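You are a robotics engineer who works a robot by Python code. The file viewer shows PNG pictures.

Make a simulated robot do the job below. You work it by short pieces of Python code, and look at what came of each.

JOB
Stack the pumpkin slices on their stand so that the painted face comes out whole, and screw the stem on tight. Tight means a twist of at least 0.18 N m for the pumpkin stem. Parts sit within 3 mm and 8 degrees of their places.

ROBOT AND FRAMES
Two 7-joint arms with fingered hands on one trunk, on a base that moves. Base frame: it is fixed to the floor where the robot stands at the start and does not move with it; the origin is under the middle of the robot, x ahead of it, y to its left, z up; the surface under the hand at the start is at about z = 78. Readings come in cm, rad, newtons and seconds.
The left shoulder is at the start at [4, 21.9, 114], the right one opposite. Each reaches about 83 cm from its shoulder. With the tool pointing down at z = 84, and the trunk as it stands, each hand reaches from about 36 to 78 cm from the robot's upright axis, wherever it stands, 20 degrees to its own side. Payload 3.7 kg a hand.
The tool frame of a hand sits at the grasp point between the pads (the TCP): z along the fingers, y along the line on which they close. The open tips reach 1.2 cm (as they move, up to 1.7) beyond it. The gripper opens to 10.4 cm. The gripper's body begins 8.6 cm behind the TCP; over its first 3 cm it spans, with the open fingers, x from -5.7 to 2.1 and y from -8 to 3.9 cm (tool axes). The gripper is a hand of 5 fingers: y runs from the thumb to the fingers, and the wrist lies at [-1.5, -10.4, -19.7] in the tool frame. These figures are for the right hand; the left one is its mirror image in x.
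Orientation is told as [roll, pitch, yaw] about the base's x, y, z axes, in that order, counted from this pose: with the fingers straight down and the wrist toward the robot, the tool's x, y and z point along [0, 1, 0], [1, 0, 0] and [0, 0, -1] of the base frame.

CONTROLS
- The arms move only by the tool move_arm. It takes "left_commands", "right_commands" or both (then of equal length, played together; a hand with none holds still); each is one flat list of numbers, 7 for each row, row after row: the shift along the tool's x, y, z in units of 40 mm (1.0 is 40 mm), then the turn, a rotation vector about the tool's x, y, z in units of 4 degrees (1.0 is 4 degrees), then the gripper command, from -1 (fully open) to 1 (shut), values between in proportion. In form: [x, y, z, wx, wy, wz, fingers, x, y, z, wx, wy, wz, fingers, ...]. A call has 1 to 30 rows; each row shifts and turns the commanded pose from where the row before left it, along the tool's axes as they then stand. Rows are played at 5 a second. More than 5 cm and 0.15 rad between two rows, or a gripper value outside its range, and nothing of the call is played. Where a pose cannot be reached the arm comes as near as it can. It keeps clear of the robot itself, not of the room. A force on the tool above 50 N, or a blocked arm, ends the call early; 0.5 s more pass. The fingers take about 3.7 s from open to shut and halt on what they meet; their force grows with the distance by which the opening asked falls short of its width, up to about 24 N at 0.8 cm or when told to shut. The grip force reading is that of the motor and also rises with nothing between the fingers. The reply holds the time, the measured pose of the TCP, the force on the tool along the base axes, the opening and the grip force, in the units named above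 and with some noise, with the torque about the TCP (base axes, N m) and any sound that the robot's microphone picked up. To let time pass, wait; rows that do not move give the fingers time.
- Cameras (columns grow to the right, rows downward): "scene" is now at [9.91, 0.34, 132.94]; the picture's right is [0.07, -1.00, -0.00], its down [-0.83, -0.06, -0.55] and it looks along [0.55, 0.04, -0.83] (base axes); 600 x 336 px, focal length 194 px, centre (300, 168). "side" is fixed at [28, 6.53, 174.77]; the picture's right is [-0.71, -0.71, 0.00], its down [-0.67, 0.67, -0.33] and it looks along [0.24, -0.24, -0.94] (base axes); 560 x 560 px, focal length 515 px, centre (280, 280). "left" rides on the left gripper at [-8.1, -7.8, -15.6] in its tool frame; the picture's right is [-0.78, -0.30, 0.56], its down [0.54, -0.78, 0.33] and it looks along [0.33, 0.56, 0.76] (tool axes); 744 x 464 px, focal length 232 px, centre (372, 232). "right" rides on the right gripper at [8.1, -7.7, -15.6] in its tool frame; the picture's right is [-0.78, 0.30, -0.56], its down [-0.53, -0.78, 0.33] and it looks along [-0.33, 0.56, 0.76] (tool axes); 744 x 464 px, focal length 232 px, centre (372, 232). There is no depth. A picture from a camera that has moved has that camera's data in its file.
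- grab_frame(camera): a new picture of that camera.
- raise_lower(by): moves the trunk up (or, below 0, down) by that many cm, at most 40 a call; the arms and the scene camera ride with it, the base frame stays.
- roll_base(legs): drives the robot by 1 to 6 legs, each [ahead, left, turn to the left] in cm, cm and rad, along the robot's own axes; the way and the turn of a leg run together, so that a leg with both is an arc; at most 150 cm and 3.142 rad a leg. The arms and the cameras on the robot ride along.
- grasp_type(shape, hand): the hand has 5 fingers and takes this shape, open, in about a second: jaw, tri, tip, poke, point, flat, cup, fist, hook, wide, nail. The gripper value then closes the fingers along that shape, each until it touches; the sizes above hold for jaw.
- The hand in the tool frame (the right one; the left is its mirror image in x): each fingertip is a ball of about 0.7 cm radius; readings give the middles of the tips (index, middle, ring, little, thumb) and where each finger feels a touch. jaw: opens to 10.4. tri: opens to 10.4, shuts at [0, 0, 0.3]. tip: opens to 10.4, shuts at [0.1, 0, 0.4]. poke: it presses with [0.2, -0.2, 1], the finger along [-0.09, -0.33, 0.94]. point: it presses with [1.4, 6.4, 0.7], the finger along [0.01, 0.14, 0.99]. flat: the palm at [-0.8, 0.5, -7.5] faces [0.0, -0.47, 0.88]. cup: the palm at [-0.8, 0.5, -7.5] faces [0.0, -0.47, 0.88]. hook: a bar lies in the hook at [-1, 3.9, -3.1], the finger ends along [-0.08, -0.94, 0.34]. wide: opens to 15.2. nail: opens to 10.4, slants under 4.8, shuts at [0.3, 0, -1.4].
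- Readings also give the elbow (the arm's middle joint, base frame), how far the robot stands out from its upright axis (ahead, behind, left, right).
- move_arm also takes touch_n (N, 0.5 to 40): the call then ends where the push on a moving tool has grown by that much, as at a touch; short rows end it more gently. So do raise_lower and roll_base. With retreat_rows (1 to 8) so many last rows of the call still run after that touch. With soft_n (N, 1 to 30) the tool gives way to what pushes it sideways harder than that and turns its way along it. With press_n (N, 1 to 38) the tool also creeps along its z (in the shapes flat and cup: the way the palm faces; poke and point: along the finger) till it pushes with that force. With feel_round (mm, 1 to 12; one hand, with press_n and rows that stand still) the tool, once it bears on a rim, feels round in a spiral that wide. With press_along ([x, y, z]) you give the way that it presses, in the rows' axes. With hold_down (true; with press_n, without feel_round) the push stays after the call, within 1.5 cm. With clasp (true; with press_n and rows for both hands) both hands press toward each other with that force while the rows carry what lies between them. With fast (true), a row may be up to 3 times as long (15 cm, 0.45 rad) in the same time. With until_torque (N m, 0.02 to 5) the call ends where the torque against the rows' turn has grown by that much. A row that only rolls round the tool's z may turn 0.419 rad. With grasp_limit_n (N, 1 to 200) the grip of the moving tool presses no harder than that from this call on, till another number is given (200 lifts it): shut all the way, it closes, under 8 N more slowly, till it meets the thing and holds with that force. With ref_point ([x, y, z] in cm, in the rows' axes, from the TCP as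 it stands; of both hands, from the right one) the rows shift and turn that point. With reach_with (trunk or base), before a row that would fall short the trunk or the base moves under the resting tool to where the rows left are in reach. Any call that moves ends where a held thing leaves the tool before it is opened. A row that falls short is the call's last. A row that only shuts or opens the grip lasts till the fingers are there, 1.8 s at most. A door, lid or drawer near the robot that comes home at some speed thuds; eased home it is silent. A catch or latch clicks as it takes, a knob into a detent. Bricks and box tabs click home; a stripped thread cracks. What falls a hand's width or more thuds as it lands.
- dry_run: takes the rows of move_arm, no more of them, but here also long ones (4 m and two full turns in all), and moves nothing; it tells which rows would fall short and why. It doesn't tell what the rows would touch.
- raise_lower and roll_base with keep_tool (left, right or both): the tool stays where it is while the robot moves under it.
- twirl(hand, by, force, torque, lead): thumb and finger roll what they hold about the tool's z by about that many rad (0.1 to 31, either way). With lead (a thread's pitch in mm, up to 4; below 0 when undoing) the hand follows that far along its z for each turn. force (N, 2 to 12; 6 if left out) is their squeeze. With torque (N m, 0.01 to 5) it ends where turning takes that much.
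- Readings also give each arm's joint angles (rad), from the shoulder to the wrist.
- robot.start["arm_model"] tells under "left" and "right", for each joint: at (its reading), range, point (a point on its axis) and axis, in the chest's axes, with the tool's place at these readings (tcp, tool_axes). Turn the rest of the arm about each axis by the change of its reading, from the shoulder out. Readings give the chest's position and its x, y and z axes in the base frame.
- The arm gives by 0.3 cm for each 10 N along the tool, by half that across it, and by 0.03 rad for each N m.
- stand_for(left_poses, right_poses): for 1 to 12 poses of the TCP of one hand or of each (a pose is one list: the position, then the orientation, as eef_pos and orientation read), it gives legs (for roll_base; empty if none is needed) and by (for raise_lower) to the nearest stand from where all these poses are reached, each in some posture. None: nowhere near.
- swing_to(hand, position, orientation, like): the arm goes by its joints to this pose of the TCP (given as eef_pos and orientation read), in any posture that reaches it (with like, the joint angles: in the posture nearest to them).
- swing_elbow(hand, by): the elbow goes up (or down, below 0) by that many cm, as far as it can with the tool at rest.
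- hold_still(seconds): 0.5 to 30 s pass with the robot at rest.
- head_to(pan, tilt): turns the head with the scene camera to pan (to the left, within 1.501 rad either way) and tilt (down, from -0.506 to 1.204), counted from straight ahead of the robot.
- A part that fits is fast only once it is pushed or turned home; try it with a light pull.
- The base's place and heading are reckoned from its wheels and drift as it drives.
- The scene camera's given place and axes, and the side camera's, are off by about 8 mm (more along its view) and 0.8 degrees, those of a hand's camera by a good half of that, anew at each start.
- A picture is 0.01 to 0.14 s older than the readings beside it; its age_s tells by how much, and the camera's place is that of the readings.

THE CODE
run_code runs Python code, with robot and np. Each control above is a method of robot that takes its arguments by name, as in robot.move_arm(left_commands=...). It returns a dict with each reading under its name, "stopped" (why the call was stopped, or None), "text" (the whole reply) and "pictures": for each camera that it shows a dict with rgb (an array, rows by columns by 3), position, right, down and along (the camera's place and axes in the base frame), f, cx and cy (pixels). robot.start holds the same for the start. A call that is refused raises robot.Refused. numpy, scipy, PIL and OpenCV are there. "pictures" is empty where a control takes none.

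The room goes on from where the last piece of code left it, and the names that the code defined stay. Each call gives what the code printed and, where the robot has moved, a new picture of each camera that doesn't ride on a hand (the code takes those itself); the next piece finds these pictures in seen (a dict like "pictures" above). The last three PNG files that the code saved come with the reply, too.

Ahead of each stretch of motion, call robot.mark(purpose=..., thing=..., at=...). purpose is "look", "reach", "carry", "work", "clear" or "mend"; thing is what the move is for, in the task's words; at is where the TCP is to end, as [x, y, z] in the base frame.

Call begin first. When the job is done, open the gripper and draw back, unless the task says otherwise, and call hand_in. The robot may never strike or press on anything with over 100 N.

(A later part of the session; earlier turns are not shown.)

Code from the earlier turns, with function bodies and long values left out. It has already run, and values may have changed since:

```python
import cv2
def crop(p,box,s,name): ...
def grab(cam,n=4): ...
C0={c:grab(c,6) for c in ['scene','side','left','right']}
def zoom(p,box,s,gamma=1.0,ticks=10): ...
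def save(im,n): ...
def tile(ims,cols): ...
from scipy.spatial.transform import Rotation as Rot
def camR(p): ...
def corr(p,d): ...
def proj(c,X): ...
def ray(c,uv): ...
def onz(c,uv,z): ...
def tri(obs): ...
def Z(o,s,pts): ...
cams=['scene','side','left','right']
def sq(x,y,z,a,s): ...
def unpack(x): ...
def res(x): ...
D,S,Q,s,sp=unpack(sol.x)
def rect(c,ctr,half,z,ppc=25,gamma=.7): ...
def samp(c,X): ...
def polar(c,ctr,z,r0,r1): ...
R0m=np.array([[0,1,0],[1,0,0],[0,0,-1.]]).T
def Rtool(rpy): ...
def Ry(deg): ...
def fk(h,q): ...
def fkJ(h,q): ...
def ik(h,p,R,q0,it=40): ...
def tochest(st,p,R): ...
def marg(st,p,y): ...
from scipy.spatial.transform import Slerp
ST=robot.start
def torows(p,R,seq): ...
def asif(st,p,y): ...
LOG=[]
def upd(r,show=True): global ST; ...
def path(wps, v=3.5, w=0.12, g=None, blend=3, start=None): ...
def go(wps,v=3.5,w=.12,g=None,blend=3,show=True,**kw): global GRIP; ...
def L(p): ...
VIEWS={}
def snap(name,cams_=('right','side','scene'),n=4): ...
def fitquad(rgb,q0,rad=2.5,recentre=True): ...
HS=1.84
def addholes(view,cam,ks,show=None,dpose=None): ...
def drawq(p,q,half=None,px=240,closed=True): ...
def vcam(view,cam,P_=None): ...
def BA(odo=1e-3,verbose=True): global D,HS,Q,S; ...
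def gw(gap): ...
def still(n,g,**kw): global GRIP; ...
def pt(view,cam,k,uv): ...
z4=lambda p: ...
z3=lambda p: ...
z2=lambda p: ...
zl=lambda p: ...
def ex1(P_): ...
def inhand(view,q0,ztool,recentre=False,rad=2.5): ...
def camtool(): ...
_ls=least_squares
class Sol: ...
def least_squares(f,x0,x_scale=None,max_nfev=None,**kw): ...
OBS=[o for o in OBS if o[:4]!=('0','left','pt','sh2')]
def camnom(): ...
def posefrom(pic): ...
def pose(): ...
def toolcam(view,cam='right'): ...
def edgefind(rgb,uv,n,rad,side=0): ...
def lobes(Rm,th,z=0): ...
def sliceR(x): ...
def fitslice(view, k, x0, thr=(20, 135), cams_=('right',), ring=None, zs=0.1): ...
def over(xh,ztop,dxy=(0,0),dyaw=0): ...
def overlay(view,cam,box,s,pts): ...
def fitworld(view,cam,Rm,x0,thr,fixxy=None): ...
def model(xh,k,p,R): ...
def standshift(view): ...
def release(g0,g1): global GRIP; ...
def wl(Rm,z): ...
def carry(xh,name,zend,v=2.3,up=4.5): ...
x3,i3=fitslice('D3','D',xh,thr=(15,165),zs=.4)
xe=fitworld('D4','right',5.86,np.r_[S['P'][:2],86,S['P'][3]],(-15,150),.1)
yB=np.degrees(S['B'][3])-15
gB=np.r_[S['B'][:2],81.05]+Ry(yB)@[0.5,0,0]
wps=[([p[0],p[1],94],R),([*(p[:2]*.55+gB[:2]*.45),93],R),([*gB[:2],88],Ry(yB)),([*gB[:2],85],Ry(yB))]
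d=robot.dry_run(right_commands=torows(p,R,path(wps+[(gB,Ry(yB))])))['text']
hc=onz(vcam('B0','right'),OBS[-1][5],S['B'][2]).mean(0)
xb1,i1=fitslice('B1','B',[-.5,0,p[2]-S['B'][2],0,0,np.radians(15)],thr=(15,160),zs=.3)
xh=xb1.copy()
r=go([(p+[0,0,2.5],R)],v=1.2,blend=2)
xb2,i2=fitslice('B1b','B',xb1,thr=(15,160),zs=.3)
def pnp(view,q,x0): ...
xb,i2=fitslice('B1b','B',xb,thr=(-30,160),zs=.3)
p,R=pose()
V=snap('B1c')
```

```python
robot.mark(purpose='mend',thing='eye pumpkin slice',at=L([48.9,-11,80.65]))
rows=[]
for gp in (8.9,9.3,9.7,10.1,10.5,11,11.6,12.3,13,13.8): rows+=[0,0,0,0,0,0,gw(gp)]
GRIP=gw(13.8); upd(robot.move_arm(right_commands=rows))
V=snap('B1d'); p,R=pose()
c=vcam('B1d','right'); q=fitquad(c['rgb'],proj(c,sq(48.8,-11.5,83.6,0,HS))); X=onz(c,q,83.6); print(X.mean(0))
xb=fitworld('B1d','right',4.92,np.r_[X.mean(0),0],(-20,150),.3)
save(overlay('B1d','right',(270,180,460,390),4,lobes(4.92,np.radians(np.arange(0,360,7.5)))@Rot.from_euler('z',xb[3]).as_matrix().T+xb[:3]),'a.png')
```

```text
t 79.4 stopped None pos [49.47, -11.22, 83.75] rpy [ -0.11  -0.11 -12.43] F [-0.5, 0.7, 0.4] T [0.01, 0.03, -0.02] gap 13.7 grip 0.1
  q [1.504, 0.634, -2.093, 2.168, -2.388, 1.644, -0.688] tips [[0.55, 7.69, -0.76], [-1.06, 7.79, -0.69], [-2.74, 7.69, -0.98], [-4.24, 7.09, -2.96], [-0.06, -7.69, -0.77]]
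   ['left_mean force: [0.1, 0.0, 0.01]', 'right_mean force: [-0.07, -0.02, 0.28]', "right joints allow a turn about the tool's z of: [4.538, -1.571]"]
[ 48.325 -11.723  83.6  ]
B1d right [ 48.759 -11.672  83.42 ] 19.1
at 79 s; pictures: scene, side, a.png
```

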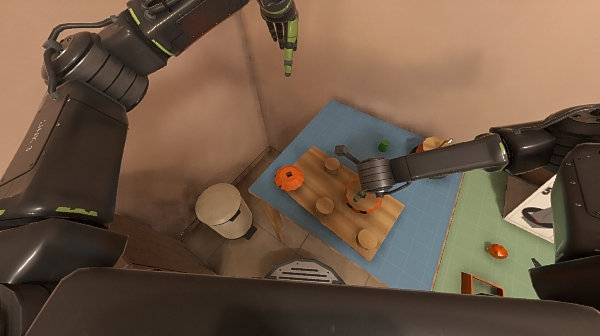

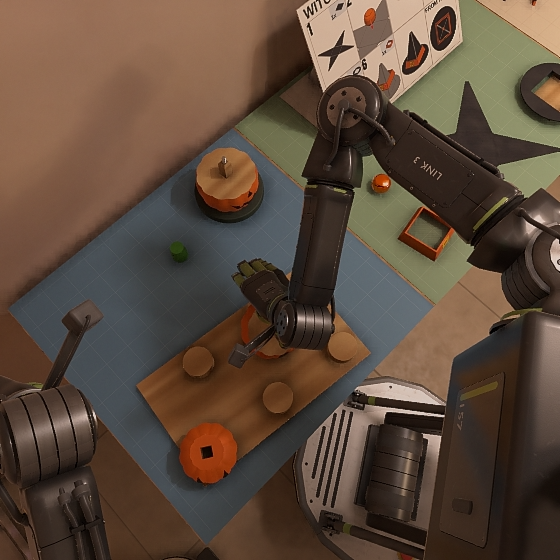

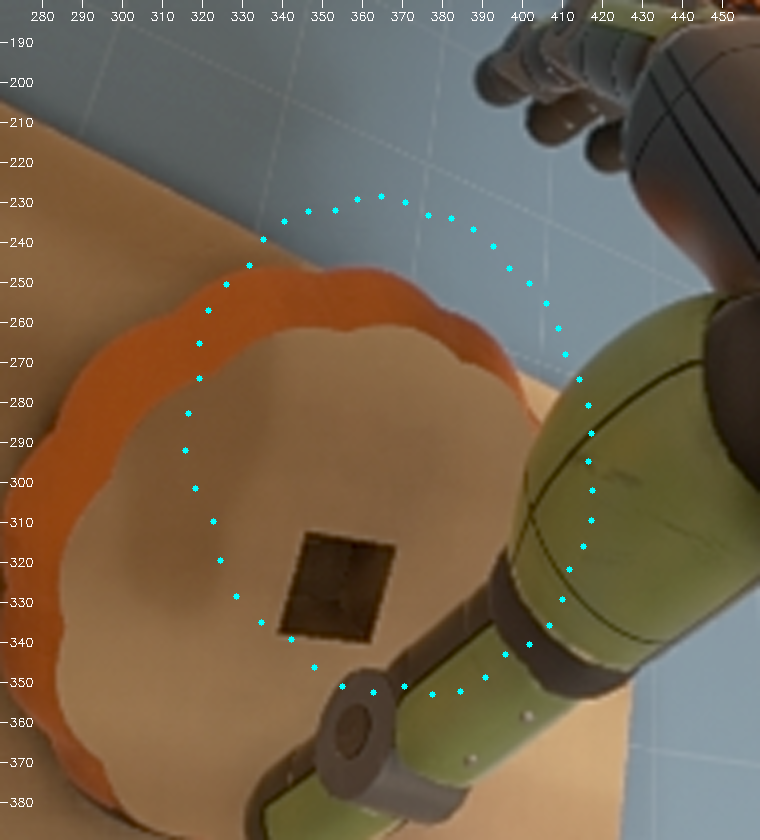

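```python
def pnp(view,q,x0,zs=.2,ts=.1):
    c=toolcam(view); M=sq(0,0,0,0,HS); pr=proj(c,M@sliceR(x0).T+x0[:3]); pr=pr-pr.mean(0)+q.mean(0); idx=[np.argmin(np.linalg.norm(pr-u,axis=1)) for u in q]
    return _ls(lambda x:np.r_[(proj(c,M[idx]@sliceR(x).T+x[:3])-q).ravel(),(x[2]-x0[2])/zs,(x[3:5]-x0[3:5])/ts],x0).x
xb=pnp('B1d',Z((270,180),4,[(305,531),(397,546),(370,644),(277,632)]),np.array([-.5,-3.5,.6,-.45,0,.2]),1,.3); print(xb)
xb,i2=fitslice('B1d','B',xb,thr=(-30,160),zs=.5)
p,R=pose(); print('top centre',p+R@xb[:3],'bottom centre',p+R@(xb[:3]+sliceR(xb)@[0,0,-2]),'normal',R@sliceR(xb)[:,2],S['B'])
rim=(lobes(5.86,np.radians(np.arange(0,360,15.)),-2)@sliceR(xb).T+xb[:3])@R.T+p; print(rim[rim[:,2].argmin()],rim[rim[:,2].argmax()])
M=np.r_[model(xb,'B',p,R),rim]
save(tile([overlay('B1d','right',(240,190,460,464),3,M),overlay('B1d','scene',(330,160,405,230),10,M),overlay('B1d','side',(220,270,320,380),7,M),zoom(grab('left'),(620,280,744,464),4,.7,20)],2),'a.png')
```

```text
[-0.259 -4.095  0.535 -0.45  -0.025  0.275]
B1d B pos [-0.42  -4.046  0.793] tilt,yaw deg [-25.3  -0.4  15.9] sd [0.01  0.01  0.025] [0.5 0.5 0.3]
top centre [ 45.428 -10.571  83.091] bottom centre [ 46.262 -10.777  81.285] normal [-0.417  0.103  0.903] [ 49.374 -11.705  83.614   0.047]
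[41.489 -8.238 78.792] [ 51.034 -13.316  83.778]
at 79 s; pictures: a.png
```

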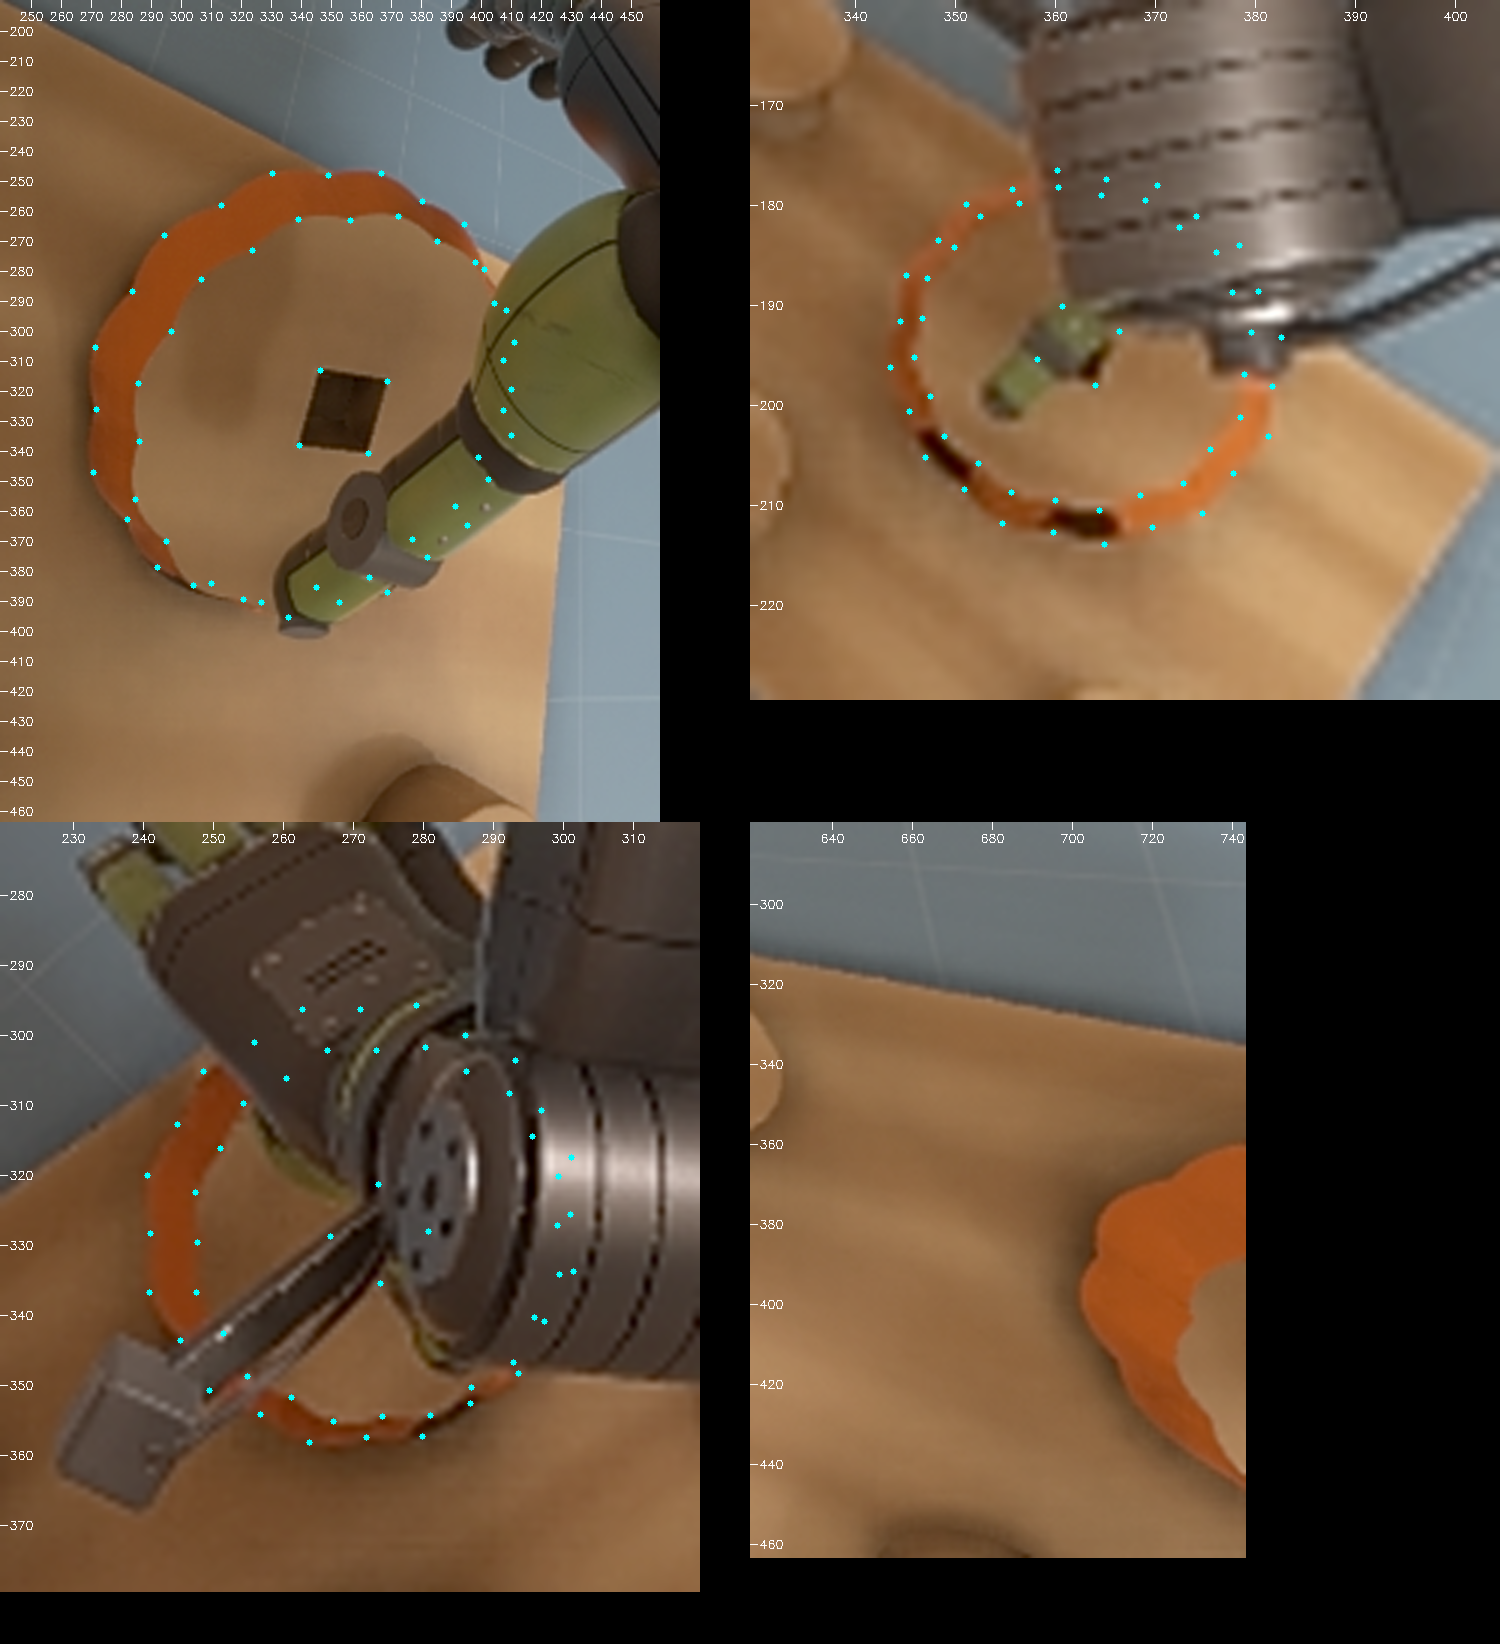

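```python
p,R=pose(); Rs=R@sliceR(xb); nB=Rs[:,2]; cB=p+R@xb[:3]-2*nB
up=np.array([0,0,1.])-nB*nB[2]; up/=np.linalg.norm(up)
tips_open=np.array(ST['right_fingertips']); tips_shut=np.array([[0.58,6.13,0.21],[-1.08,5.7,0.44],[-2.66,5.5,0.05],[-4.34,5.16,-1.57],[-0.1,-6.41,-0.05]])
for phi in (-78,-72,78):
    y=Rot.from_rotvec(nB*np.radians(phi)).apply(up); Rg=np.c_[np.cross(y,-nB),y,-nB]; pg=cB+Rg@[.5,0,1.1]
    print(phi,pg,np.degrees(Rot.from_matrix(Rg@R0m.T).as_euler('xyz')),'tips z',(tips_open@Rg.T+pg)[:,2],(tips_shut@Rg.T+pg)[:,2])
    rel=Rg.T@Rs; xg=np.r_[-.5,0,-3.1,0,0,Rot.from_matrix(R0m@rel).as_euler('xyz')[2]]
    wps=[(p+[-2,.5,3.5],R),(pg+5.5*nB,Rg),(pg,Rg),(pg+5*nB+[0,0,2],Rg),over(xg,95.5),over(xg,88)]
    print(np.degrees(xg[5]),robot.dry_run(right_commands=torows(p,R,[(a,b,-1) for a,b in wps]))['text'])
    q=ST['right_joint angles']
    for a,b in wps:
        q,e,m,_=ik('right',*tochest((5.8,-14.4,.523,5.3),a,b),q,60); print('   ',q.round(2),round(e,3),m.min().round(2),m.argmin()+1)
```

```text
-78 [ 47.174 -10.896  80.502] [ 24.945  -5.123 -93.002] tips z [82.106 81.375 80.923 82.027 80.485] [81.103 80.16  79.83  80.557 79.933]
95.17974777676059 every row is in reach
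right fingertips at the last pose, as now bent (base frame): [[74.7, -33.3, 85.5], [73.0, -33.3, 85.4], [71.4, -33.3, 85.8], [69.8, -32.6, 87.7], [74.5, -18.0, 85.5]]
    [ 1.67  0.56 -2.16  2.25 -2.24  1.63 -0.58] 0.0 0.26 4
    [ 1.64  0.1  -2.25  1.81 -1.48  1.72  0.8 ] 0.0 0.29 6
    [ 1.49  0.15 -2.25  1.68 -1.64  1.73  0.73] 0.0 0.28 6
    [ 1.69  0.1  -2.25  1.83 -1.44  1.71  0.79] 0.0 0.29 6
    [ 1.67  0.64 -2.1   0.97 -1.66  1.72 -0.73] 0.0 0.28 6
    [ 1.48  0.59 -2.    0.84 -1.75  1.64 -0.73] 0.0 0.37 6
-72 [ 47.174 -10.843  80.496] [ 24.335  -7.626 -87.515] tips z [82.428 81.72  81.283 82.378 80.146] [81.357 80.414 80.094 80.826 79.65 ]
89.17974777676051 every row is in reach
right fingertips at the last pose, as now bent (base frame): [[75.5, -33.2, 85.6], [73.8, -33.4, 85.5], [72.2, -33.5, 85.9], [70.6, -33.0, 87.8], [73.7, -17.9, 85.5]]
    [ 1.67  0.56 -2.16  2.25 -2.24  1.63 -0.58] 0.0 0.26 4
    [ 1.64  0.07 -2.27  1.82 -1.5   1.73  0.74] 0.0 0.27 6
    [ 1.49  0.12 -2.27  1.69 -1.67  1.75  0.67] 0.0 0.26 6
    [ 1.7   0.07 -2.27  1.85 -1.47  1.73  0.73] 0.0 0.28 6
    [ 1.68  0.67 -2.09  1.05 -1.72  1.7  -0.77] 0.0 0.31 6
    [ 1.48  0.63 -1.99  0.94 -1.81  1.61 -0.76] 0.0 0.4 6
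78 [ 46.317 -10.684  80.082] [-24.945  -5.123  65.265] tips z [81.224 81.846 82.804 85.169 80.116] [80.196 80.647 81.645 83.783 79.597]
-60.82025222323935 right hand would fall short: row 2, 3, 4, 5, 6 (row 2: joint 3, 5 at its end (1 is at the shoulder); short by 0.8 cm and 0.279 rad; another posture of the arm reaches the last pose; with reach_with the robot looks for a place from which the rows are in reach)
right fingertips at the last pose, as now bent (base frame): [[76.1, -18.3, 85.5], [77.7, -19.0, 85.4], [79.1, -19.6, 85.8], [80.3, -20.9, 87.7], [70.1, -32.4, 85.5]]
    [ 1.67  0.56 -2.16  2.25 -2.24  1.63 -0.58] 0.0 0.26 4
    [ 1.48  0.74 -2.29  2.47 -2.86  1.43 -1.75] 0.348 0.0 5
    [ 1.32  0.8  -2.24  2.33 -2.86  1.32 -1.81] 0.518 0.0 5
    [ 1.46  0.79 -2.21  2.49 -2.86  1.43 -1.83] 0.29 0.0 5
    [ 0.89  1.1  -0.75  1.26 -1.53  1.13 -3.  ] 0.804 0.0 7
    [ 0.75  1.   -0.68  1.14 -1.57  1.04 -3.  ] 0.929 0.0 7
at 79 s; pictures: scene, side
```

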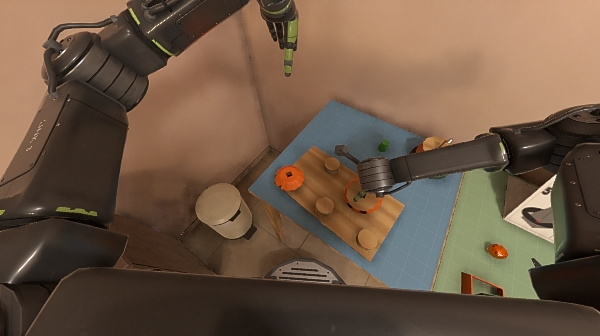

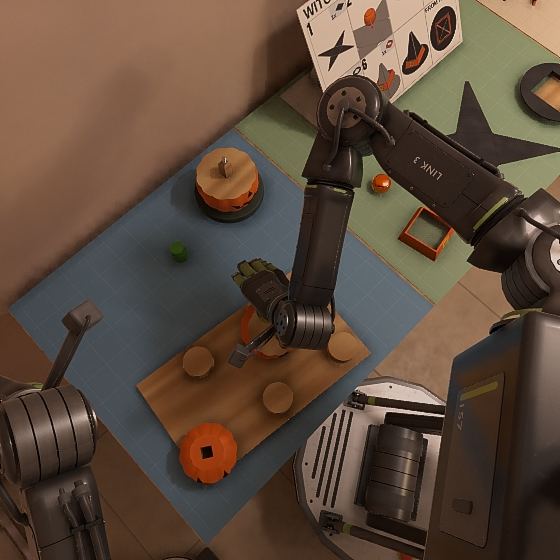

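```python
print('wall',onz(vcam('E3','left'),np.array([(611,378),(688,377)])/1.5,0),onz(vcam('0','scene'),np.array([(430,343),(478,346)])/2,0))
phi=-78
y=Rot.from_rotvec(nB*np.radians(phi)).apply(up); Rg=np.c_[np.cross(y,-nB),y,-nB]; pg=cB+Rg@[.5,0,1.1]
xg=np.r_[-.5,0,-3.1,0,0,np.radians(95.2)]
p,R=pose()
wps=[(p+[-1.5,.3,3.0],R),(pg+6.5*nB,Slerp([0,1],Rot.from_matrix([R,Rg]))(.6).as_matrix()),(pg+4*nB,Rg)]
seq=path(wps,v=2,w=.12)
def clr(P_):
    q=(P_-cB)@Rs; r_=np.hypot(q[:,0],q[:,1]); return np.minimum(np.hypot(np.clip(r_-(5.95-.47*np.clip(q[:,2],0,2)),0,None),np.clip(q[:,2]-2,0,None)),P_[:,2]-78.75)-.75
cl=[clr(tips_open@b.T+a).min() for a,b,_ in seq]; print(np.round(cl,1)); assert min(cl)>.7
r=go(wps,v=2,w=.12)
V=snap('B3'); p,R=pose()
xb3,i2=fitslice('B3','B',np.r_[R.T@(cB+2*nB-p),0,0,xg[5]],thr=(-20,160),zs=.5)
print('top centre',p+R@xb3[:3],cB+2*nB,'normal',R@sliceR(xb3)[:,2])
save(tile([i2,zoom(V['right'],(200,120,540,464),2.3,.7,50)],2),'a.png')
```

```text
wall [[87.46  76.029  0.   ]
 [87.341 44.545  0.   ]] [[88.378 75.032  0.   ]
 [88.006 55.231  0.   ]]
[2.9 4.  5.  4.9 4.5 4.1 3.7 3.5 3.4 3.3 3.2 3.  2.9 2.7 2.5 2.4]
t 83.1 stopped None pos [45.38, -10.42, 83.86] rpy [ 24.69  -5.39 -92.82] F [-0.7, 0.3, 0.4] T [0.01, 0.0, 0.03] gap 13.7 grip 0.1
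  q [1.508, 0.19, -2.121, 1.792, -1.611, 1.868, 0.791] tips [[0.55, 7.69, -0.76], [-1.06, 7.79, -0.69], [-2.74, 7.69, -0.98], [-4.47, 7.27, -3.18], [0.01, -7.69, -0.91]]
   ["right joints allow a turn about the tool's z of: [2.793, -2.094]"]
B3 B pos [-0.509  0.017  0.753] tilt,yaw deg [ 1.  -0.  95.1] sd [0.019 0.03  0.059] [0.3 0.4 0.3]
top centre [ 45.467 -10.525  82.862] [ 45.428 -10.571  83.091] normal [-0.417  0.088  0.905]
at 83 s; pictures: scene, side, a.png
```

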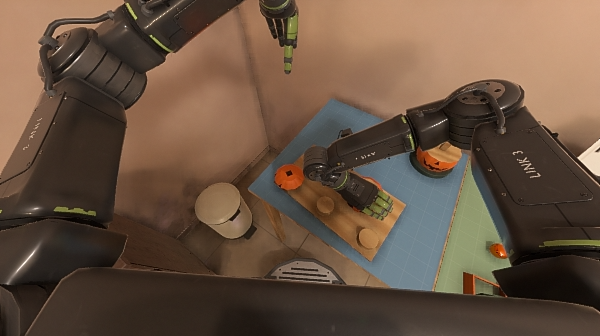

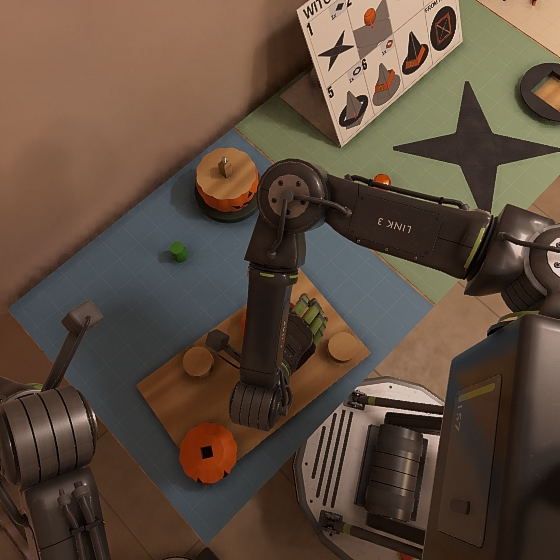

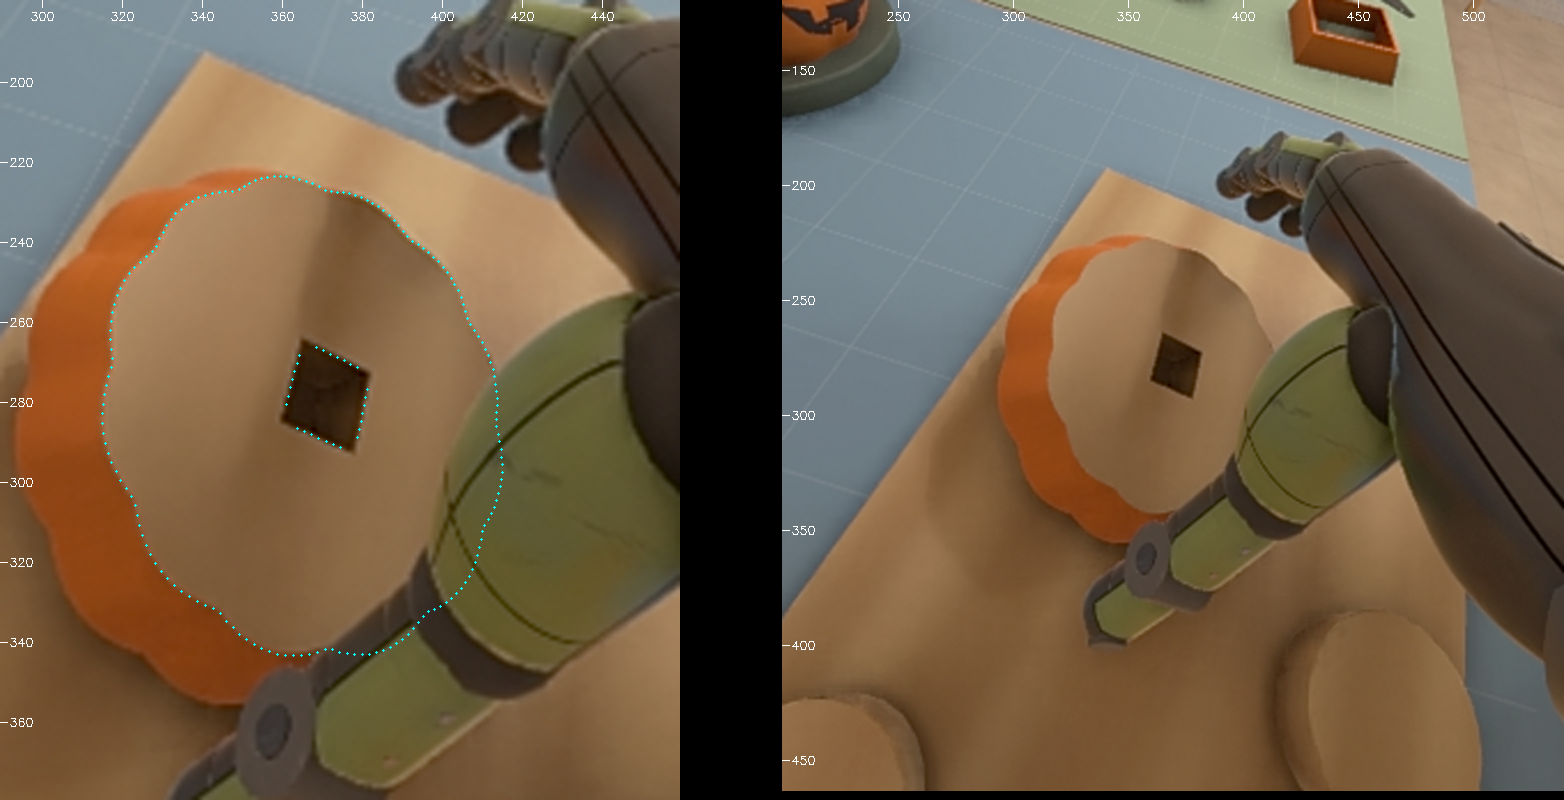

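```python
r=go([(pg-.18*nB,Rg)],v=1.0,g=gw(13.4),blend=2)
assert not r['stopped'] and np.linalg.norm(r['right_contact_force'])<3
print(pose()[0],pg)
r=still(2,1,grasp_limit_n=12)
snap('B4',['right']); xb4,i1=fitslice('B4','B',xg,thr=(-10,160),zs=.3)
save(i1,'a.png')
tz=[t[2] for t in r['right_touch'] if isinstance(t,(list,tuple))] if not isinstance(r['right_touch'],str) else None
print(r['right_touch'],tz)
if xb4[2]<-2.8 and np.abs(xb4[3:5]).max()<.08:
    p,R=pose(); r=go([(p+[-.3,0,2.0],R)],v=.8,blend=2)
    snap('B5',['right']); xb5,i2=fitslice('B5','B',xb4,thr=(-10,160),zs=.3)
    save(tile([i1,i2],2),'a.png')
```

```text
t 84.5 stopped None pos [47.04, -10.78, 80.54] rpy [ 25.1   -5.21 -93.22] F [0.7, -0.2, -0.6] T [0.01, 0.0, -0.01] gap 13.34 grip 0.0
  q [1.454, 0.194, -2.168, 1.705, -1.682, 1.813, 0.74] tips [[0.65, 7.38, -0.76], [-1.04, 7.41, -0.5], [-2.64, 7.46, -0.86], [-4.32, 7.12, -3.08], [0.0, -7.33, -0.74]]
   ["right joints allow a turn about the tool's z of: [2.793, -1.92]"]
[ 47.211 -10.846  80.529] [ 47.174 -10.896  80.502]
t 86.8 stopped None pos [46.9, -10.75, 80.74] rpy [ 25.21  -5.04 -93.22] F [-2.0, 1.5, 8.4] T [0.0, 0.05, 0.0] gap 11.47 grip 11.5
  q [1.457, 0.194, -2.164, 1.709, -1.681, 1.817, 0.742] tips [[0.64, 5.89, 0.25], [-1.0, 5.14, 0.44], [-2.86, 5.27, -0.06], [-4.18, 4.81, -1.47], [0.24, -6.73, -0.36]]
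   ['left_mean force: [-0.11, 0.08, -0.07]', 'right_mean force: [-1.08, -0.02, 2.17]', 'right_touch: [[0.64, 4.87, -1.27], [-1.08, 5.23, -0.85], [-2.63, 5.11, -0.93], [-4.01, 4.07, -1.72], [0.09, -6.1, -0.74]]', "right joints allow a turn about the tool's z of: [2.793, -1.92]"]
B4 B pos [-0.649 -0.479 -2.989] tilt,yaw deg [-0.2  3.8 98.6] sd [0.036 0.042 0.069] [0.5 0.6 0.6]
[[0.64, 4.87, -1.27], [-1.08, 5.23, -0.85], [-2.63, 5.11, -0.93], [-4.01, 4.07, -1.72], [0.09, -6.1, -0.74]] [-1.27, -0.85, -0.93, -1.72, -0.74]
t 88.8 stopped None pos [46.81, -10.88, 82.58] rpy [ 25.21  -4.98 -93.22] F [0.4, 0.0, 2.6] T [0.06, -0.03, 0.01] gap 11.2 grip 11.6
  q [1.492, 0.211, -2.145, 1.759, -1.655, 1.841, 0.757] tips [[0.61, 5.13, 0.48], [-0.98, 4.52, 0.51], [-2.67, 4.61, 0.12], [-4.38, 5.86, -2.09], [-0.02, -6.3, -0.17]]
   ['right_touch: [[0.5, 4.36, -0.63], -, [-2.62, 4.58, -1.31], -, [-0.16, -5.78, 0.05]]', "right joints allow a turn about the tool's z of: [2.793, -1.92]"]
B5 B pos [-1.438  0.201 -1.594] tilt,yaw deg [-18.3 -10.3 102.2] sd [0.057 0.105 0.126] [1.4 2.3 1. ]
at 89 s; pictures: scene, side, a.png
```

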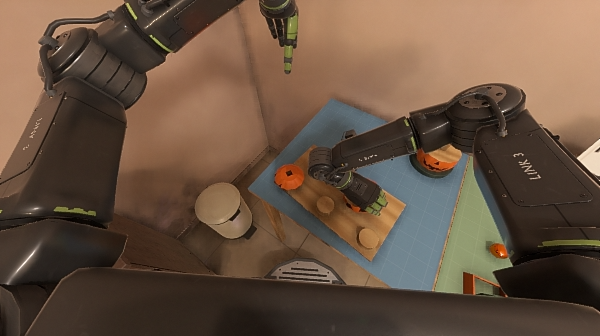

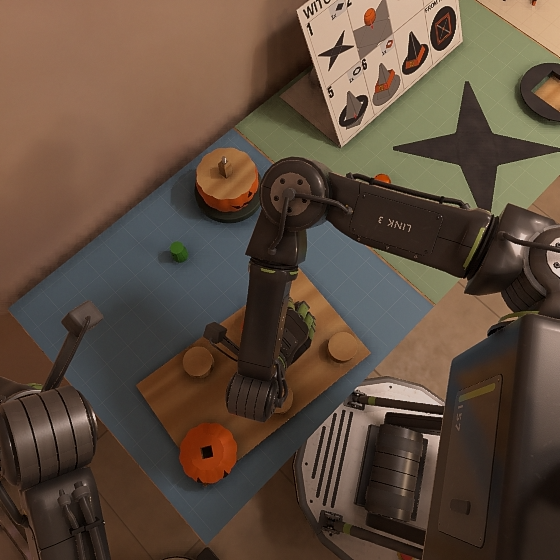

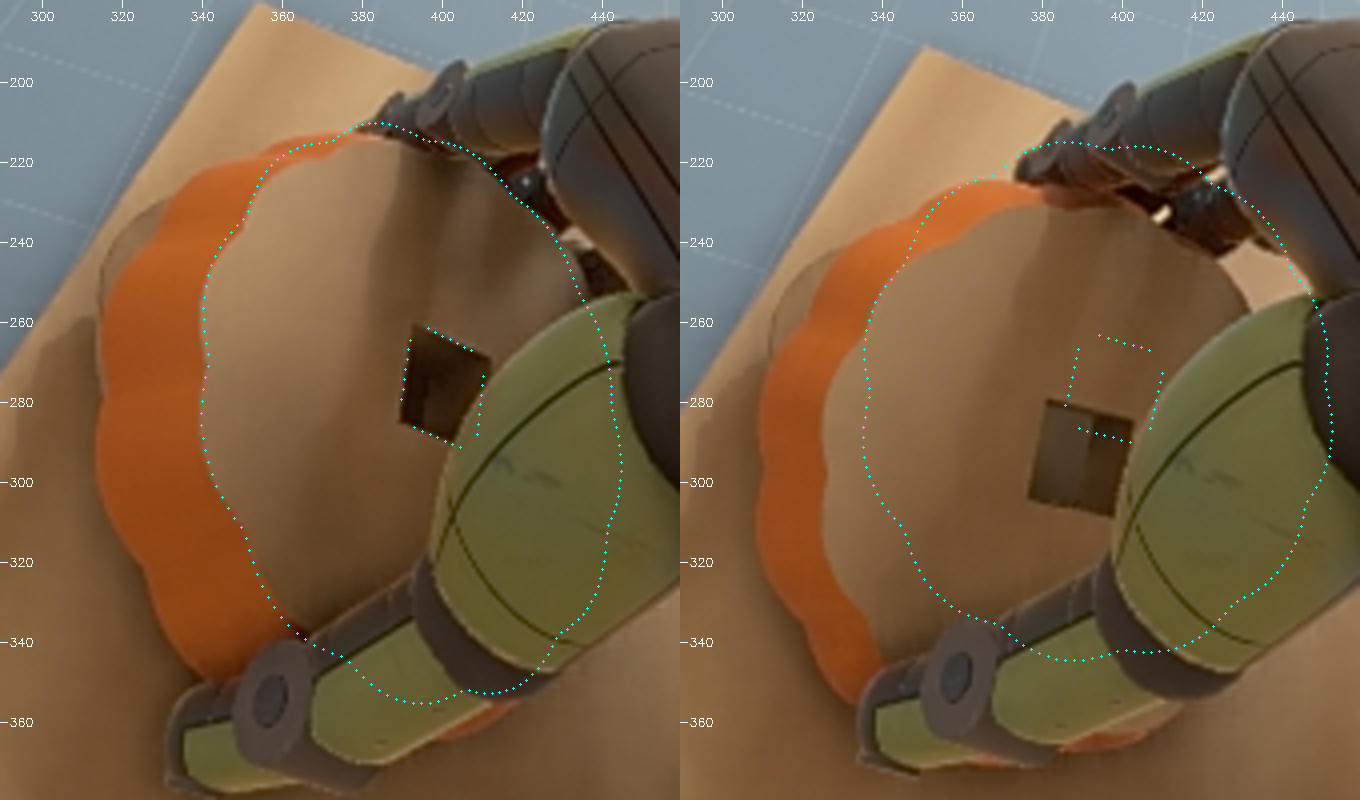

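```python
def pnp3(view,q,idx,x0,zs=.5,ts=.3):
    c=toolcam(view); M=sq(0,0,0,0,HS)
    return _ls(lambda x:np.r_[(proj(c,M[idx]@sliceR(x).T+x[:3])-q).ravel(),(x[2]-x0[2])/zs,(x[3:5]-x0[3:5])/ts],x0).x
x_=pnp('B5',Z((290,180),4,[(364,399),(455,420),(442,518),(347,499)]),np.array([-.5,-1.5,-2.2,-.2,0,1.62]),.5,.2); print(x_)
xb5,i2=fitslice('B5','B',x_,thr=(-30,160),zs=.5)
xb4,i1=fitslice('B4','B',[-.8,-.5,-3,0,0,np.radians(95)],thr=(-10,160),zs=.3)
for v,x in (('B4',xb4),('B5',xb5),('B1',xb1)):
    p,R=posefrom(VIEWS[v]['right']); Rs_=R@sliceR(x); print(v,'bottom centre',p+R@x[:3]-2*Rs_[:,2],'normal',Rs_[:,2])
    rim=(lobes(5.86,np.radians(np.arange(0,360,15.)),-2)@sliceR(x).T+x[:3])@R.T+p; print('  lowest',rim[rim[:,2].argmin()])
    st=VIEWS[v]['st']
    for nm,t,u in zip('IMRLT',st['right_fingertips'],st['right_touch']):
        a=(np.array(t)-x[:3])@sliceR(x); s_='  %s tip r %.2f h %.2f ang %.0f'%(nm,np.hypot(*a[:2]),a[2]+2,np.degrees(np.arctan2(a[1],a[0])))
        if isinstance(u,list): b=(np.array(u)-x[:3])@sliceR(x); s_+='  touch r %.2f h %.2f ang %.0f'%(np.hypot(*b[:2]),b[2]+2,np.degrees(np.arctan2(b[1],b[0])))
        print(s_)
V=snap('B5b')
save(tile([i1,i2,zoom(V['scene'],(315,155,405,235),8,.7),zoom(V['right'],(300,170,480,400),3.4,.5,20)],2),'a.png')
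print(LOG[-2]['text'])
```

```text
[-0.949 -1.54  -1.884 -0.199 -0.178  1.801]
B5 B pos [-1.42  -1.22  -1.142] tilt,yaw deg [-16.7  -8.9 103.3] sd [0.015 0.018 0.04 ] [0.6 0.7 0.4]
B4 B pos [-0.982 -0.231 -2.603] tilt,yaw deg [-0.7 -2.3 98.7] sd [0.023 0.035 0.055] [0.4 0.4 0.4]
B4 bottom centre [ 45.813 -10.36   80.916] normal [-0.381  0.115  0.917]
  lowest [40.836 -8.094 78.564]
  I tip r 6.33 h -0.86 ang -83  touch r 5.35 h 0.67 ang -80
  M tip r 5.34 h -1.10 ang -98  touch r 5.44 h 0.18 ang -99
  R tip r 5.75 h -0.68 ang -117  touch r 5.55 h 0.20 ang -115
  L tip r 5.93 h 0.68 ang -131  touch r 5.23 h 0.95 ang -134
  T tip r 6.65 h -0.11 ang 70  touch r 6.00 h 0.25 ang 70
B5 bottom centre [ 45.778 -10.411  81.074] normal [-0.244  0.381  0.892]
  lowest [42.54  -6.199 78.387]
  I tip r 6.15 h -1.04 ang -80  touch r 5.65 h 0.21 ang -81
  M tip r 5.10 h -1.14 ang -94
  R tip r 5.27 h -1.05 ang -113  touch r 5.68 h 0.32 ang -114
  L tip r 7.57 h 0.42 ang -126
  T tip r 5.31 h 2.75 ang 61  touch r 4.87 h 2.37 ang 61
B1 bottom centre [ 49.601 -11.751  81.389] normal [-0.028  0.005  1.   ]
  lowest [ 43.659 -12.067  81.222]
  I tip r 6.12 h -0.51 ang -5  touch r 5.52 h 0.08 ang -3
  M tip r 5.73 h -0.72 ang -21  touch r 5.51 h 0.04 ang -22
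  R tip r 5.87 h -0.24 ang -36  touch r 5.49 h 0.13 ang -38
  L tip r 6.34 h 1.32 ang -52
  T tip r 6.53 h 0.10 ang 161  touch r 6.00 h 0.23 ang 158
t: 86.8
left_eef_pos: [52.72, 20.94, 112.1]
left_orientation: [-0.001, 0.003, 0.527]
left_contact_force: [-0.6, -0.2, 0.0]
left_mean force: [-0.11, 0.08, -0.07]
left_torque: [0.0, 0.02, 0.0]
left_finger_gap: 10.38
left_grasp_force: 0.1
left_shape: jaw
left_fingertips: [[-0.59, 5.82, 0.37], [1.08, 5.87, 0.37], [2.77, 5.96, -0.02], [4.29, 5.69, -1.91], [-0.01, -5.82, 0.24]]
left_joint angles: [1.651, 0.38, -1.241, 1.473, 1.042, -1.607, 0.995]
left_elbow: [18.93, 30.5, 121.55]
right_eef_pos: [46.9, -10.75, 80.74]
right_orientation: [0.44, -0.088, -1.627]
right_contact_force: [-2.0, 1.5, 8.4]
right_mean force: [-1.08, -0.02, 2.17]
right_torque: [0.0, 0.05, 0.0]
right_finger_gap: 11.47
right_grasp_force: 11.5
right_shape: wide
right_fingertips: [[0.64, 5.89, 0.25], [-1.0, 5.14, 0.44], [-2.86, 5.27, -0.06], [-4.18, 4.81, -1.47], [0.24, -6.73, -0.36]]
right_touch: [[0.64, 4.87, -1.27], [-1.08, 5.23, -0.85], [-2.63, 5.11, -0.93], [-4.01, 4.07, -1.72], [0.09, -6.1, -0.74]]
right_joint angles: [1.457, 0.194, -2.164, 1.709, -1.681, 1.817, 0.742]
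right_elbow: [49.06, -19.82, 113.62]
right joints allow a turn about the tool's z of: [2.793, -1.92]
trunk travel left (down, up): [-42.1, 5.1]
robot x, y, heading: [6.1, -14.32, 0.523]
stands out: [66.2, 32.9, 39.5, 33.0]
chest position: [5.78, -14.46, 118.37]
chest axes: [[0.8647, 0.5022, -0.0022], [-0.5022, 0.8647, -0.0009], [0.0015, 0.0019, 1.0]]
head pan, tilt: [0.068, 0.983]
at 89 s; pictures: a.png
```

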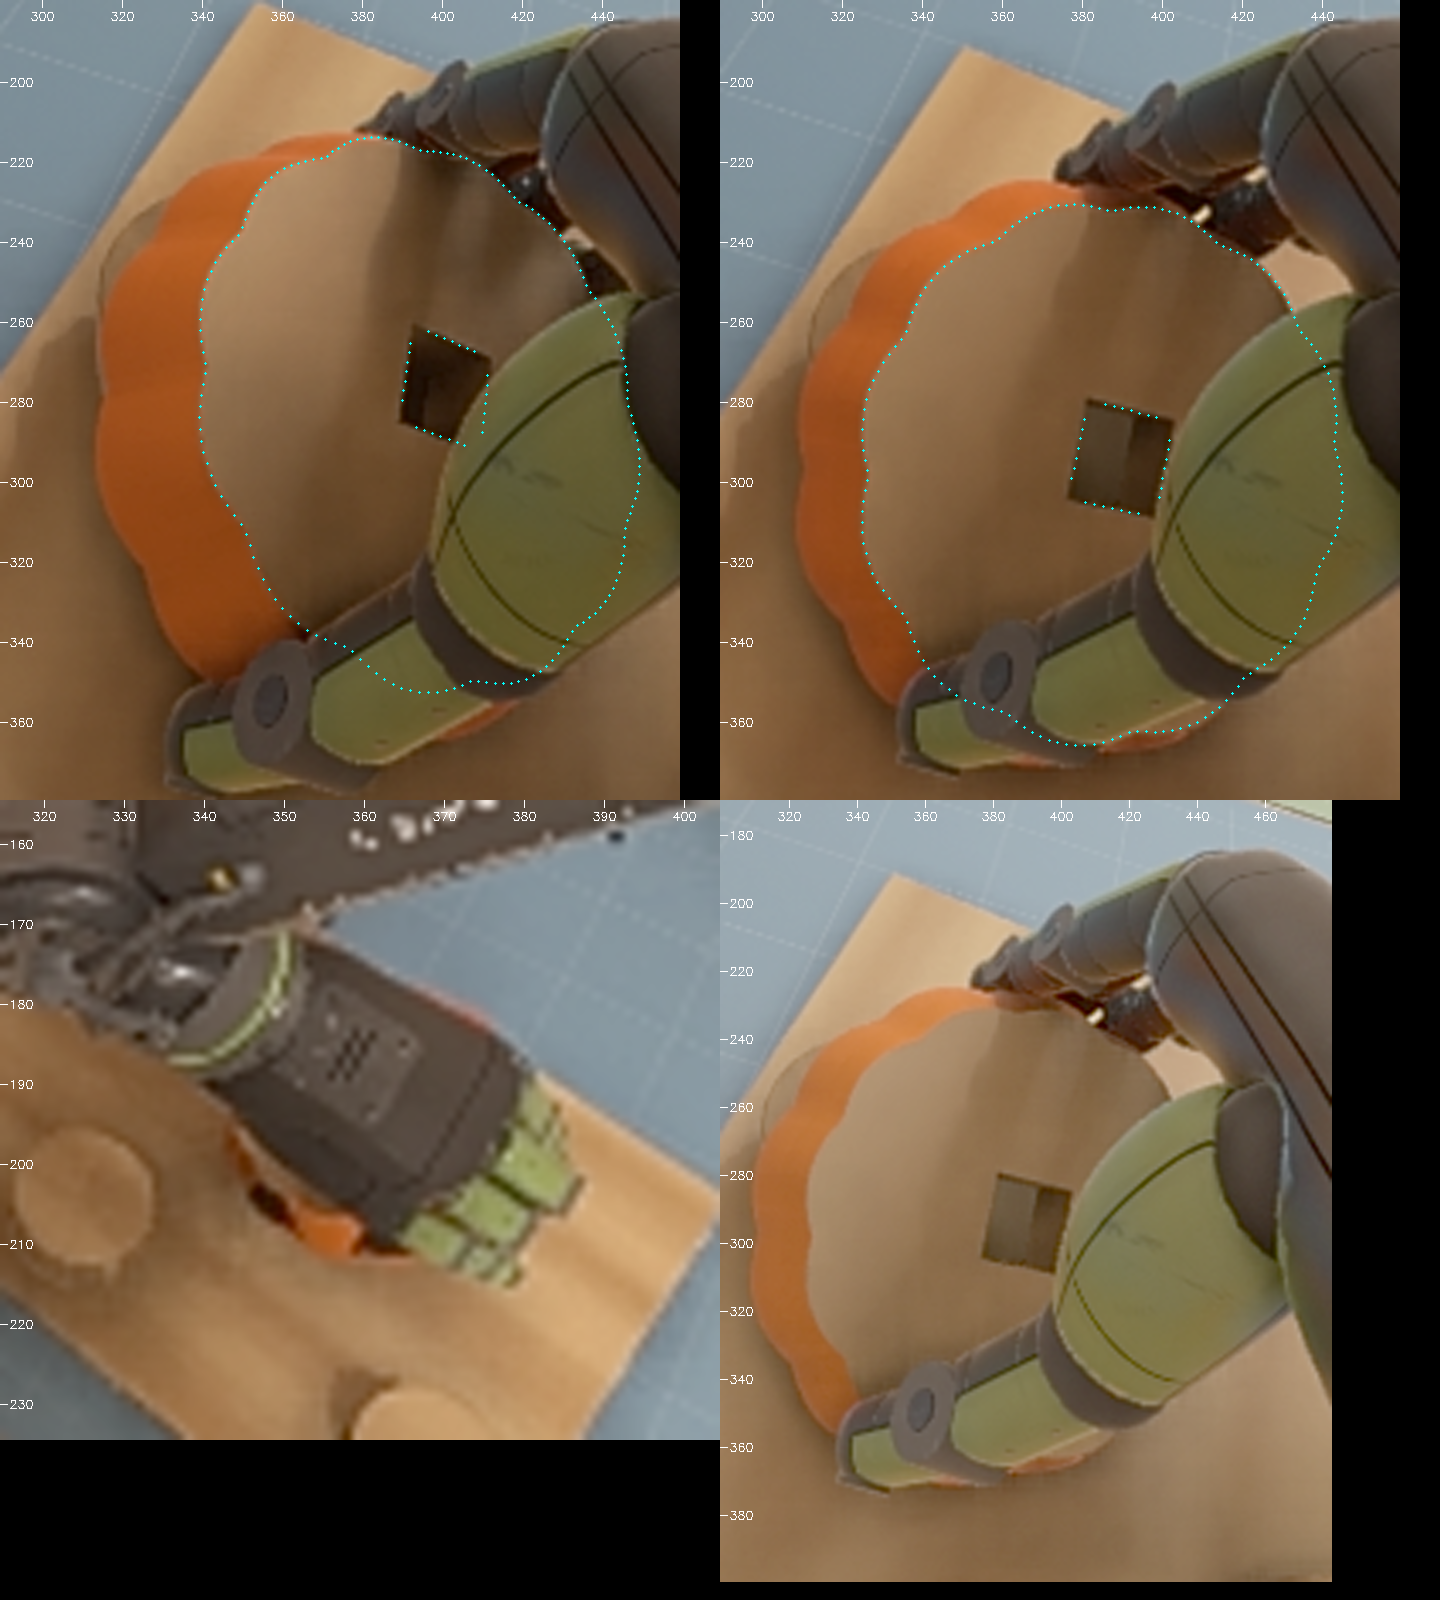

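```python
IP={'E1':(349.3,354.5),'A1':(349.3,355),'D1':(350.3,354.7),'B1':(351,351.3),'B4':(357,355.2),'B5':(359.3,349.8),'B1b':(356.5,340.5),'E8':(358.5,362),'B3':(358.5,362.5),'E0':(357,362)}
ims=[]
for k,uv in IP.items():
    c=toolcam(k); d=ray(c,uv)[0]; t=np.array(VIEWS[k]['st']['right_fingertips'][4]); X=c['pos']+d*(1.0-c['pos'][0])/d[0]
    print(k,'tip',t,'joint',X,'lean in deg',np.degrees(np.arctan2(t[1]-X[1],t[2]-X[2])).round(1),'len',np.hypot(*(t-X)[1:]).round(2))
    box=(315,290,415,420); im=zoom(c,box,3.2,.55,0); u=proj(c,t)[0]; cv2.circle(im,tuple(((u-box[:2])*3.2).astype(int)),3,(0,255,255),-1); cv2.putText(im,k,(3,15),0,.5,(255,255,0)); ims.append(im)
save(tile(ims,5),'a.png')
save(tile([zoom(VIEWS['E4']['scene'],(405,115,490,170),9,.6),zoom(VIEWS['E8']['scene'],(405,115,490,170),9,.6),zoom(VIEWS['E6']['scene'],(405,115,490,170),9,.6),zoom(C0['scene'],(455,50,560,145),6,.6)],2),'b.png')
```

```text
E1 tip [ 0.07 -6.51 -0.13] joint [ 1.    -6.205 -2.302] lean in deg -8.0 len 2.19
A1 tip [ 0.06 -6.52 -0.19] joint [ 1.   -6.23 -2.32] lean in deg -7.7 len 2.15
D1 tip [ 0.02 -6.59 -0.03] joint [ 1.    -6.208 -2.421] lean in deg -9.1 len 2.42
B1 tip [-0.14 -6.41 -0.05] joint [ 1.    -6.029 -2.377] lean in deg -9.3 len 2.36
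B4 tip [ 0.24 -6.73 -0.36] joint [ 1.    -6.186 -3.154] lean in deg -11.0 len 2.85
B5 tip [-0.02 -6.3  -0.17] joint [ 1.    -5.907 -3.221] lean in deg -7.3 len 3.08
B1b tip [-0.21 -5.1   0.32] joint [ 1.    -5.43  -2.608] lean in deg 6.4 len 2.95
E8 tip [ 0.02 -7.52 -0.76] joint [ 1.    -6.494 -3.508] lean in deg -20.5 len 2.93
B3 tip [ 0.01 -7.69 -0.91] joint [ 1.    -6.517 -3.522] lean in deg -24.2 len 2.86
E0 tip [-0.07 -8.29 -1.52] joint [ 1.    -6.507 -3.361] lean in deg -44.1 len 2.56
at 89 s; pictures: a.png, b.png
```

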